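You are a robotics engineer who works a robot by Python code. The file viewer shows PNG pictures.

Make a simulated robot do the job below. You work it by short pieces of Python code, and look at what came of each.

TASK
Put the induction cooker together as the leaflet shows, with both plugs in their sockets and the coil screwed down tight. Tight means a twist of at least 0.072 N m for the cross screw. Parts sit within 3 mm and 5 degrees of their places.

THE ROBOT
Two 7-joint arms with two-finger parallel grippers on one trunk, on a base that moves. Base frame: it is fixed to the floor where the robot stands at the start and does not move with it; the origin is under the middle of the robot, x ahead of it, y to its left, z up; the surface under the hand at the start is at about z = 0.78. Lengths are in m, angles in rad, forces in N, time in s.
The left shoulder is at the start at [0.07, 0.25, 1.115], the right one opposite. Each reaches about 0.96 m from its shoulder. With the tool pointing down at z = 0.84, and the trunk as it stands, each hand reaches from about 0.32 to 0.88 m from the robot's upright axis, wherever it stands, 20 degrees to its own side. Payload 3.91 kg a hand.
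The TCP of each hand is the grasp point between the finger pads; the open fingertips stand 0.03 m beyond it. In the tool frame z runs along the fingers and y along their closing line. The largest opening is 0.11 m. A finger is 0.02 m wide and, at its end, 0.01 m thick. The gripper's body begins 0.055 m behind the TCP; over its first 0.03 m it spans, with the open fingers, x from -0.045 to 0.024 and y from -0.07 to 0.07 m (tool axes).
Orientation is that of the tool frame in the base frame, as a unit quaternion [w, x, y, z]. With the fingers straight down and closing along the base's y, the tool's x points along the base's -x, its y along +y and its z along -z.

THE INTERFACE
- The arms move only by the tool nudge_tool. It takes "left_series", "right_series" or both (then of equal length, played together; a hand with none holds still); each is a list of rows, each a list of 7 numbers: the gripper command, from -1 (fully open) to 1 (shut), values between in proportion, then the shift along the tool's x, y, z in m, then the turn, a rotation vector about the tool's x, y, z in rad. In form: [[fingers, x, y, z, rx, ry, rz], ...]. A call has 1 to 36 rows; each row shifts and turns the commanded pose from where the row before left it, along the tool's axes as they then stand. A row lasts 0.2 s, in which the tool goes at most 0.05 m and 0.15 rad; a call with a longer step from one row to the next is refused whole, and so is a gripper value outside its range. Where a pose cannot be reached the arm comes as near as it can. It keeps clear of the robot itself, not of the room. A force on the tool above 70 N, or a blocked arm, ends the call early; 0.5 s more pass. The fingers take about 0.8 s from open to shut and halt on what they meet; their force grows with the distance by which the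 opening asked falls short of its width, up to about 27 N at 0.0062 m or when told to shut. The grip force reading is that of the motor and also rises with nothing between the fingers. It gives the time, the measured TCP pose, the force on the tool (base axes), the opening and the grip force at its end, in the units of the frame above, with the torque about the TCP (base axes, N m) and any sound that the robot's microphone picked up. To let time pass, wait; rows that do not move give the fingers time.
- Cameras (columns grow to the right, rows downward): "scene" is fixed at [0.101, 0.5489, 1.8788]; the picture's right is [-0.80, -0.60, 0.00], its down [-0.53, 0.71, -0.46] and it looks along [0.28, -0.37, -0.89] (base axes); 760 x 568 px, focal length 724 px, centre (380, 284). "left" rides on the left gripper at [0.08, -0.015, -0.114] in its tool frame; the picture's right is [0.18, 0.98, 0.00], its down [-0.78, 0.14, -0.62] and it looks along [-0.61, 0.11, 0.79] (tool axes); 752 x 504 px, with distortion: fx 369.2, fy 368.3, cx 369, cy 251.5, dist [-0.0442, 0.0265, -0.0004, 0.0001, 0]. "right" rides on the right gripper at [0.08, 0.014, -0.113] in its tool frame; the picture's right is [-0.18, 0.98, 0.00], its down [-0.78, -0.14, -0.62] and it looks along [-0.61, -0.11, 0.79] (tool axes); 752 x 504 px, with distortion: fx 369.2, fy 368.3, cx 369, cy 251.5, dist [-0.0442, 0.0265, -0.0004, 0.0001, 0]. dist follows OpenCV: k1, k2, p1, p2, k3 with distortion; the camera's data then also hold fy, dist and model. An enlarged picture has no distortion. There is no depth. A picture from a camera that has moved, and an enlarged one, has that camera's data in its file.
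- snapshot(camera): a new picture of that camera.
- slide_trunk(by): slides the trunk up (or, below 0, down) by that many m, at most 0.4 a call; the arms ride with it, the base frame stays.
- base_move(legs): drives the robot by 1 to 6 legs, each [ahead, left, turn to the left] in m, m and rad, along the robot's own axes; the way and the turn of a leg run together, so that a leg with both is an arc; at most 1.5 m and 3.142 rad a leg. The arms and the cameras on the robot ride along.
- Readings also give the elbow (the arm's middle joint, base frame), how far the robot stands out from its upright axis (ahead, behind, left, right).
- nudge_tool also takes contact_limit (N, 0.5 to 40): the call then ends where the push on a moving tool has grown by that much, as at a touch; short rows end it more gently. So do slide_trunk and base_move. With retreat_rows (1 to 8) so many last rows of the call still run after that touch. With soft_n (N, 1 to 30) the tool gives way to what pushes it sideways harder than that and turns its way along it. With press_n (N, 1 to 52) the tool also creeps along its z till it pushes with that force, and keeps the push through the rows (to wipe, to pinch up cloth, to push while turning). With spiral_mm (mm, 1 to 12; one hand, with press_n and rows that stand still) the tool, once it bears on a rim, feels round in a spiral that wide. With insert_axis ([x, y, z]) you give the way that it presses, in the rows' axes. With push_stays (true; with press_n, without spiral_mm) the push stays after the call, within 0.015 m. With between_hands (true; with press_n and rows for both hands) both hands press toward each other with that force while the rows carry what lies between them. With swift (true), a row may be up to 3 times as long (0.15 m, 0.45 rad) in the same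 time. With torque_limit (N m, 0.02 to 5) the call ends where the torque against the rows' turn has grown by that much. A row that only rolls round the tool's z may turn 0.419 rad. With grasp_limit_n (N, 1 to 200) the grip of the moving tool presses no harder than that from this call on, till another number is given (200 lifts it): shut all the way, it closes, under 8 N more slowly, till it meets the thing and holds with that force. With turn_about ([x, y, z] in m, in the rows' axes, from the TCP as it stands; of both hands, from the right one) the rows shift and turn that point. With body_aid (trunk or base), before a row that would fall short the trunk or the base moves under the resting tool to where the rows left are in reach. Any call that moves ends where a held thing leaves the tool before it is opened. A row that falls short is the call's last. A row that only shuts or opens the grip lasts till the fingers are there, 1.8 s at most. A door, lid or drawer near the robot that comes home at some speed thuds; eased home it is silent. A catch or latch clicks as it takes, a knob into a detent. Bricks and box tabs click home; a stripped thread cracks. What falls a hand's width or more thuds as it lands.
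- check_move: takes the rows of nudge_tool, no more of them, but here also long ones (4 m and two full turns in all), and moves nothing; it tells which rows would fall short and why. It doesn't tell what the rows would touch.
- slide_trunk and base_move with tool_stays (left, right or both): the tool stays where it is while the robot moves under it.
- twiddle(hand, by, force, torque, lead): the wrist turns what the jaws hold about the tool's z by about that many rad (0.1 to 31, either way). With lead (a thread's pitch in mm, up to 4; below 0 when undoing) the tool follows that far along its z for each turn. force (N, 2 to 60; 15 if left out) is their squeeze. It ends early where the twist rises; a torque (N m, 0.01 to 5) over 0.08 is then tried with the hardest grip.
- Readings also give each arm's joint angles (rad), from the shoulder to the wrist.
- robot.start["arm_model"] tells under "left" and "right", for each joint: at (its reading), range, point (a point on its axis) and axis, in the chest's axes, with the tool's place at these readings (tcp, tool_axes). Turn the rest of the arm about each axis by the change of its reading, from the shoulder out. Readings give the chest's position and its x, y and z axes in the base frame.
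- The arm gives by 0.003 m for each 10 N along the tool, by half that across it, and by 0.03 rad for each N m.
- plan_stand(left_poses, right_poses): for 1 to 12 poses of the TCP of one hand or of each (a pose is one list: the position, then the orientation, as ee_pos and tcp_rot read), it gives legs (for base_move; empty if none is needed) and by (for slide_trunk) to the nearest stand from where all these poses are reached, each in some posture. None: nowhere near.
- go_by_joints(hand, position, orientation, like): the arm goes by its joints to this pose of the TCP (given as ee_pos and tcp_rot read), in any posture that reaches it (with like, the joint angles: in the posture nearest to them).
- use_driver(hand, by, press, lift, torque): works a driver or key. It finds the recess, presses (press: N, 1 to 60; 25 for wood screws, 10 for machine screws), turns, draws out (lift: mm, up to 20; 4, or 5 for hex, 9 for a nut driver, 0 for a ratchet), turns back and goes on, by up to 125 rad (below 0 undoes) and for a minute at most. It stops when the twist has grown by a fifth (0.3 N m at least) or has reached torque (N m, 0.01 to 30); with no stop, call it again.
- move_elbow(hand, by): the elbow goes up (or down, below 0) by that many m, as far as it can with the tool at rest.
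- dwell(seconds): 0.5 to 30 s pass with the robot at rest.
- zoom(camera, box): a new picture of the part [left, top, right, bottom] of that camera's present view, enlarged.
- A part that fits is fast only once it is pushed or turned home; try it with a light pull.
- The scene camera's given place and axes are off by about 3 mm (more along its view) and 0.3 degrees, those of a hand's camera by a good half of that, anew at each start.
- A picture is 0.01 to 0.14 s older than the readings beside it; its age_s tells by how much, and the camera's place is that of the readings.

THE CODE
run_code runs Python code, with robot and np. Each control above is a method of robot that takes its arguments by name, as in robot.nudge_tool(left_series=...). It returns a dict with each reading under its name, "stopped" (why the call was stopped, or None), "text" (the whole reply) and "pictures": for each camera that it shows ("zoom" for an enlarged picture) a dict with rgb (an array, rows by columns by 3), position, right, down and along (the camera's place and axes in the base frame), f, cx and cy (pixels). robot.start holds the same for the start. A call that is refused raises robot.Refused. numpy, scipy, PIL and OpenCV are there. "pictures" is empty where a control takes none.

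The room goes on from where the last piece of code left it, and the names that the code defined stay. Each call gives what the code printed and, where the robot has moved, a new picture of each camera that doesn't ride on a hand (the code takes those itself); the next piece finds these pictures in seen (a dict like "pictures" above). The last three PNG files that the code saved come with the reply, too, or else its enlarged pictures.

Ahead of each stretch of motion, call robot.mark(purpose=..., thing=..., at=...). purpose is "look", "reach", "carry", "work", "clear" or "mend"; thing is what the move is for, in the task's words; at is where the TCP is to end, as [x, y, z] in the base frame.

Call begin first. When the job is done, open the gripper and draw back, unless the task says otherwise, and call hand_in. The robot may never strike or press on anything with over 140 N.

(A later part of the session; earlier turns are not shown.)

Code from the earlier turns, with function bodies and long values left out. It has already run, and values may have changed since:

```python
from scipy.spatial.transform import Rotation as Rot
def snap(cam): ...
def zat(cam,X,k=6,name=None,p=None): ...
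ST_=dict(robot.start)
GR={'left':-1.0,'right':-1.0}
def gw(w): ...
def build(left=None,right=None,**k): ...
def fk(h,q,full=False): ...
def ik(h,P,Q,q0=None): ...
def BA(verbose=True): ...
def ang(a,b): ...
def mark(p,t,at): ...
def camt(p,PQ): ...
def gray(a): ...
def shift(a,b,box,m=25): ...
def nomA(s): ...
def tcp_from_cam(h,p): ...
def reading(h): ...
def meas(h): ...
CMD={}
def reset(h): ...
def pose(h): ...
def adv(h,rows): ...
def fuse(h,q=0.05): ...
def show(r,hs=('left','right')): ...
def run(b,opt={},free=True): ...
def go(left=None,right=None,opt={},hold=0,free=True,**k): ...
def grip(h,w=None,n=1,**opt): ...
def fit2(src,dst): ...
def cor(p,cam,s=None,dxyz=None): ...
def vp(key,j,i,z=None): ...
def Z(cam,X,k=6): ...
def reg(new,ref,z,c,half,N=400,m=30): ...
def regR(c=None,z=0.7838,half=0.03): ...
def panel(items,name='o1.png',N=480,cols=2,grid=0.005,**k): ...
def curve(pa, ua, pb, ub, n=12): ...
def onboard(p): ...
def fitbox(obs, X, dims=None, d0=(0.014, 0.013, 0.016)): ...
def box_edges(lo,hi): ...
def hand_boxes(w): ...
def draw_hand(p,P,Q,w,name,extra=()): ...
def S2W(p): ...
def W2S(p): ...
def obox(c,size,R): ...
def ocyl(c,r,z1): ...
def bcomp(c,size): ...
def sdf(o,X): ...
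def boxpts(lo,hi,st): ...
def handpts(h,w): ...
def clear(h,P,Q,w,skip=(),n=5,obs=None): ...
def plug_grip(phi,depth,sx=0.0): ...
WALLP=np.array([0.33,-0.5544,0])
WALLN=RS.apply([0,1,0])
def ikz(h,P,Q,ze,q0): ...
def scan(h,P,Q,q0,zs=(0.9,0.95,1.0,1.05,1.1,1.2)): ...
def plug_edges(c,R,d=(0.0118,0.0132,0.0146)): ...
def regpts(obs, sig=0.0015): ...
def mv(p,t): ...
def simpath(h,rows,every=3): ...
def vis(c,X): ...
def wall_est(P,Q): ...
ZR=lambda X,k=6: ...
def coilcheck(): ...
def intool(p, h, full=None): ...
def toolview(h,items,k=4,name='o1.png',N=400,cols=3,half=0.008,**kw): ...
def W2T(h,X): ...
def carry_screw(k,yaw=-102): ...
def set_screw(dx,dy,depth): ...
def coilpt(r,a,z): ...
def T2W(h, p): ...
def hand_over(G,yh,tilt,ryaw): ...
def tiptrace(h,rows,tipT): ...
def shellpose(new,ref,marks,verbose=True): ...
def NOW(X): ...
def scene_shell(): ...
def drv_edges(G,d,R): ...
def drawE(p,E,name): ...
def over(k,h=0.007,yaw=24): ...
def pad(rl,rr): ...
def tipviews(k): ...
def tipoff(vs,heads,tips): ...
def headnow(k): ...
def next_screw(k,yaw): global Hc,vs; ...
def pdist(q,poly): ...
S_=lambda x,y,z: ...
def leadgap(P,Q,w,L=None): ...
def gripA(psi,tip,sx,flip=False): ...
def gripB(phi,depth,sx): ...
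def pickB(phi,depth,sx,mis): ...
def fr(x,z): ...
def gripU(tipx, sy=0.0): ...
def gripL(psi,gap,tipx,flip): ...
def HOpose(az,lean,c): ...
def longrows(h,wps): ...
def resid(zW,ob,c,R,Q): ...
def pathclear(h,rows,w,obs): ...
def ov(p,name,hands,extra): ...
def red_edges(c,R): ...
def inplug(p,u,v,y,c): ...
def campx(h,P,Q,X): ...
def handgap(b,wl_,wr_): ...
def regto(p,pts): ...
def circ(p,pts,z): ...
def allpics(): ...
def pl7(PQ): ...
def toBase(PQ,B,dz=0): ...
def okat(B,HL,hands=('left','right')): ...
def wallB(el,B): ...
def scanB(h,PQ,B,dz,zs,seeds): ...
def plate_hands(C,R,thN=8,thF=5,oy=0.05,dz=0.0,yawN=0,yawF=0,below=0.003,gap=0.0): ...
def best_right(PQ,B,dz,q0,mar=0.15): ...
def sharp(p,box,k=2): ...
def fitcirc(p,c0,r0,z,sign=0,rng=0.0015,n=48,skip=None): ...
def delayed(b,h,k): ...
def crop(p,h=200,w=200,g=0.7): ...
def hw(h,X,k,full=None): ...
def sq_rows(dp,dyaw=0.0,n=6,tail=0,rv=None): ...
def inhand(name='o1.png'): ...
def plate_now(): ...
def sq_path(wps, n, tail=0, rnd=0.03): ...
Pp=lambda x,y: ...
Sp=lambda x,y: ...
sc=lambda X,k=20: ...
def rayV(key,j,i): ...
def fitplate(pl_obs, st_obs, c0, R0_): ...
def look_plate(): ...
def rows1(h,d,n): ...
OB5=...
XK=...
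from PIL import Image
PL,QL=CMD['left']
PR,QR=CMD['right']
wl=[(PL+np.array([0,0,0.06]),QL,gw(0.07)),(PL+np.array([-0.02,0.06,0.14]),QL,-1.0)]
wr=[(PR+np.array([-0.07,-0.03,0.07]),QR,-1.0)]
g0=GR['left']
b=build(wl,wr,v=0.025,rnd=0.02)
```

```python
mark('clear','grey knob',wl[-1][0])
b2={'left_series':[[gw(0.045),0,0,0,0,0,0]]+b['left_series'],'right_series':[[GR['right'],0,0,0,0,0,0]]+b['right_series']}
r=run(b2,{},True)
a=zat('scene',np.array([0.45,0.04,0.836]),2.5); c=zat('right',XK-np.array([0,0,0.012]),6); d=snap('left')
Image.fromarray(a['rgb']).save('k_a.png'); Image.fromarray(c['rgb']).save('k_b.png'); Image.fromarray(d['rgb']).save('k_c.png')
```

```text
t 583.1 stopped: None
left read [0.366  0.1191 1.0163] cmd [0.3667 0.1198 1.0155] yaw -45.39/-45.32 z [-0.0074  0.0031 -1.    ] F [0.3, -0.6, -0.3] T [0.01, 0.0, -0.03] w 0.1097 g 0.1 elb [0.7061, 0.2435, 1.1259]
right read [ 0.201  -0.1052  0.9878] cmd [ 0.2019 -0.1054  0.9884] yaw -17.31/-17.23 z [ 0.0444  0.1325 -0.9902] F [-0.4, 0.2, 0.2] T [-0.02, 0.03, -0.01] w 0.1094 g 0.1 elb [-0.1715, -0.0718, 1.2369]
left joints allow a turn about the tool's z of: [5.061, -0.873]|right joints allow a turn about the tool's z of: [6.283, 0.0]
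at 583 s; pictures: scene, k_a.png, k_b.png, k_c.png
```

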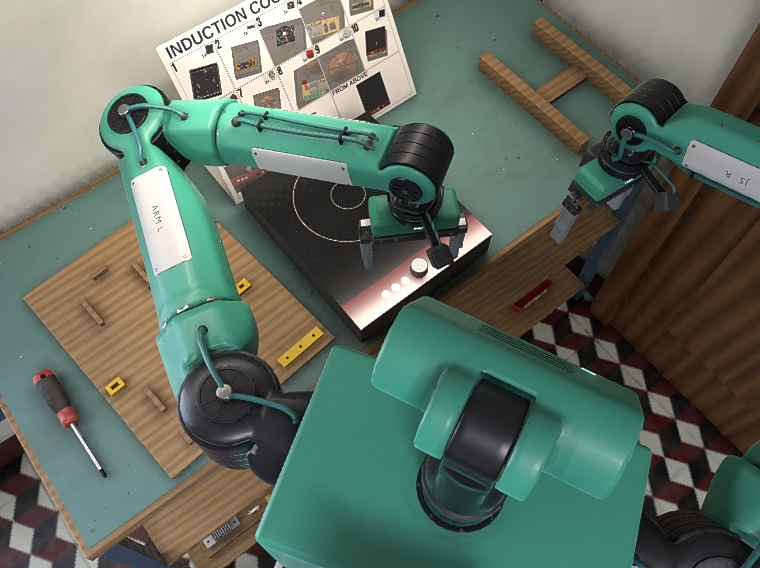

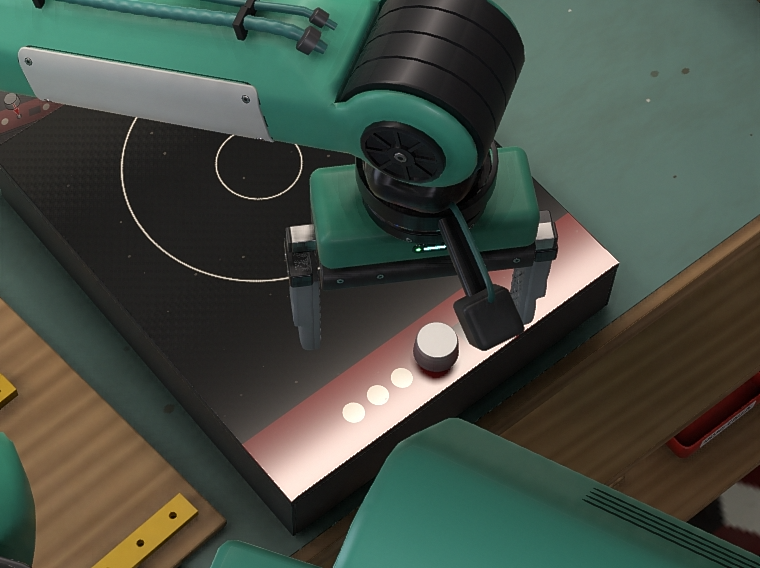

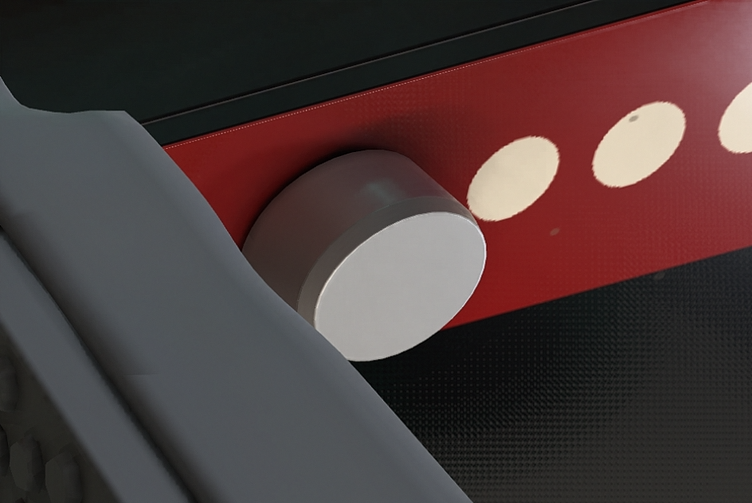

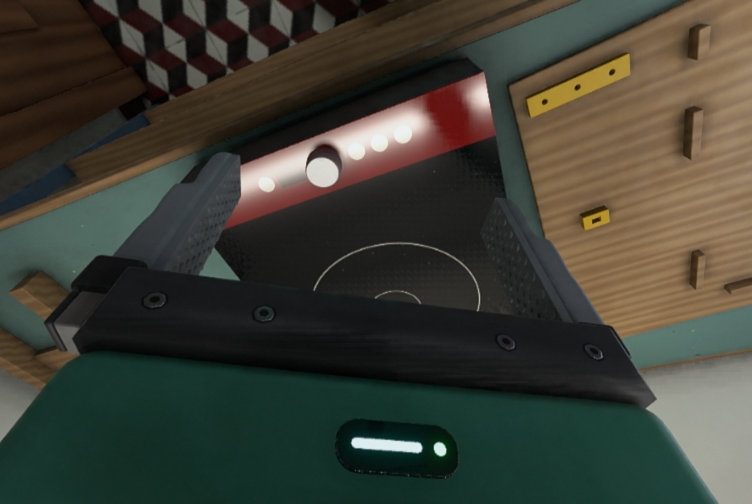

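```python
a=robot.zoom(camera='scene',box=[280,0,440,120])['pictures']['zoom']
c=snap('right')
d=robot.zoom(camera='left',box=[200,40,530,260])['pictures']['zoom']
Image.fromarray(a['rgb']).save('k_a.png'); Image.fromarray(c['rgb']).save('k_b.png'); Image.fromarray(d['rgb']).save('k_c.png')
```

```text
at 583 s; pictures: k_a.png, k_b.png, k_c.png
```

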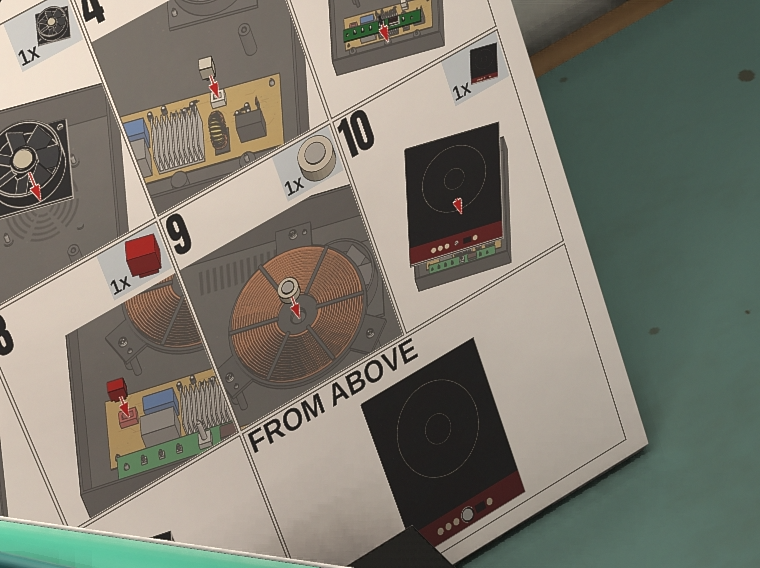

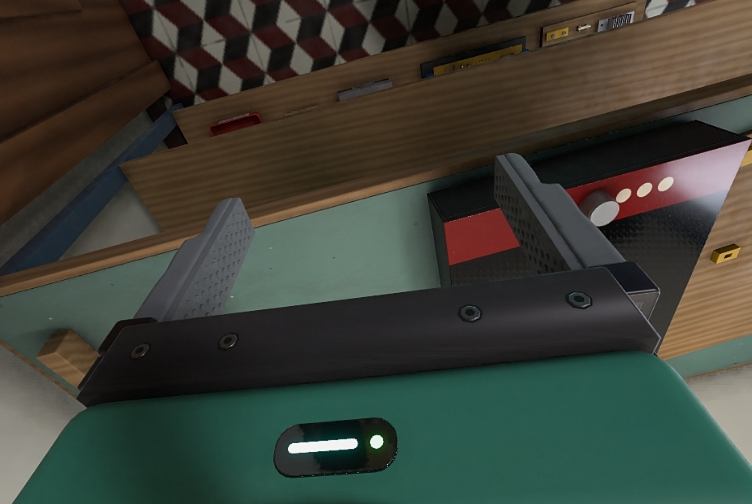

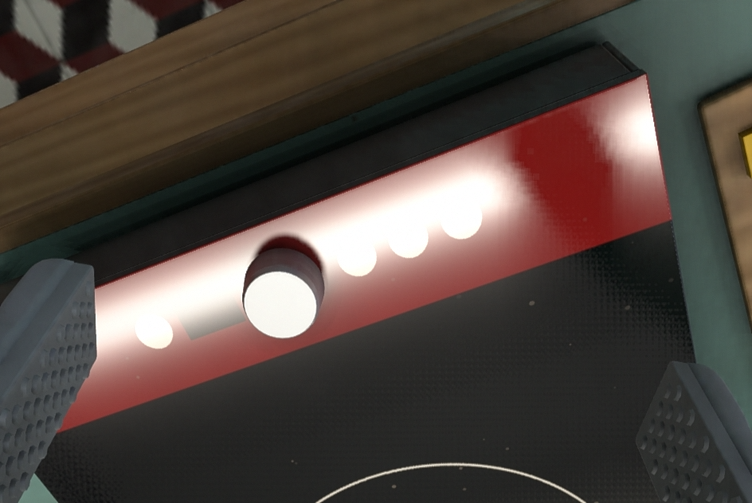

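Request:
hand_in()

```text
Handed in.
```

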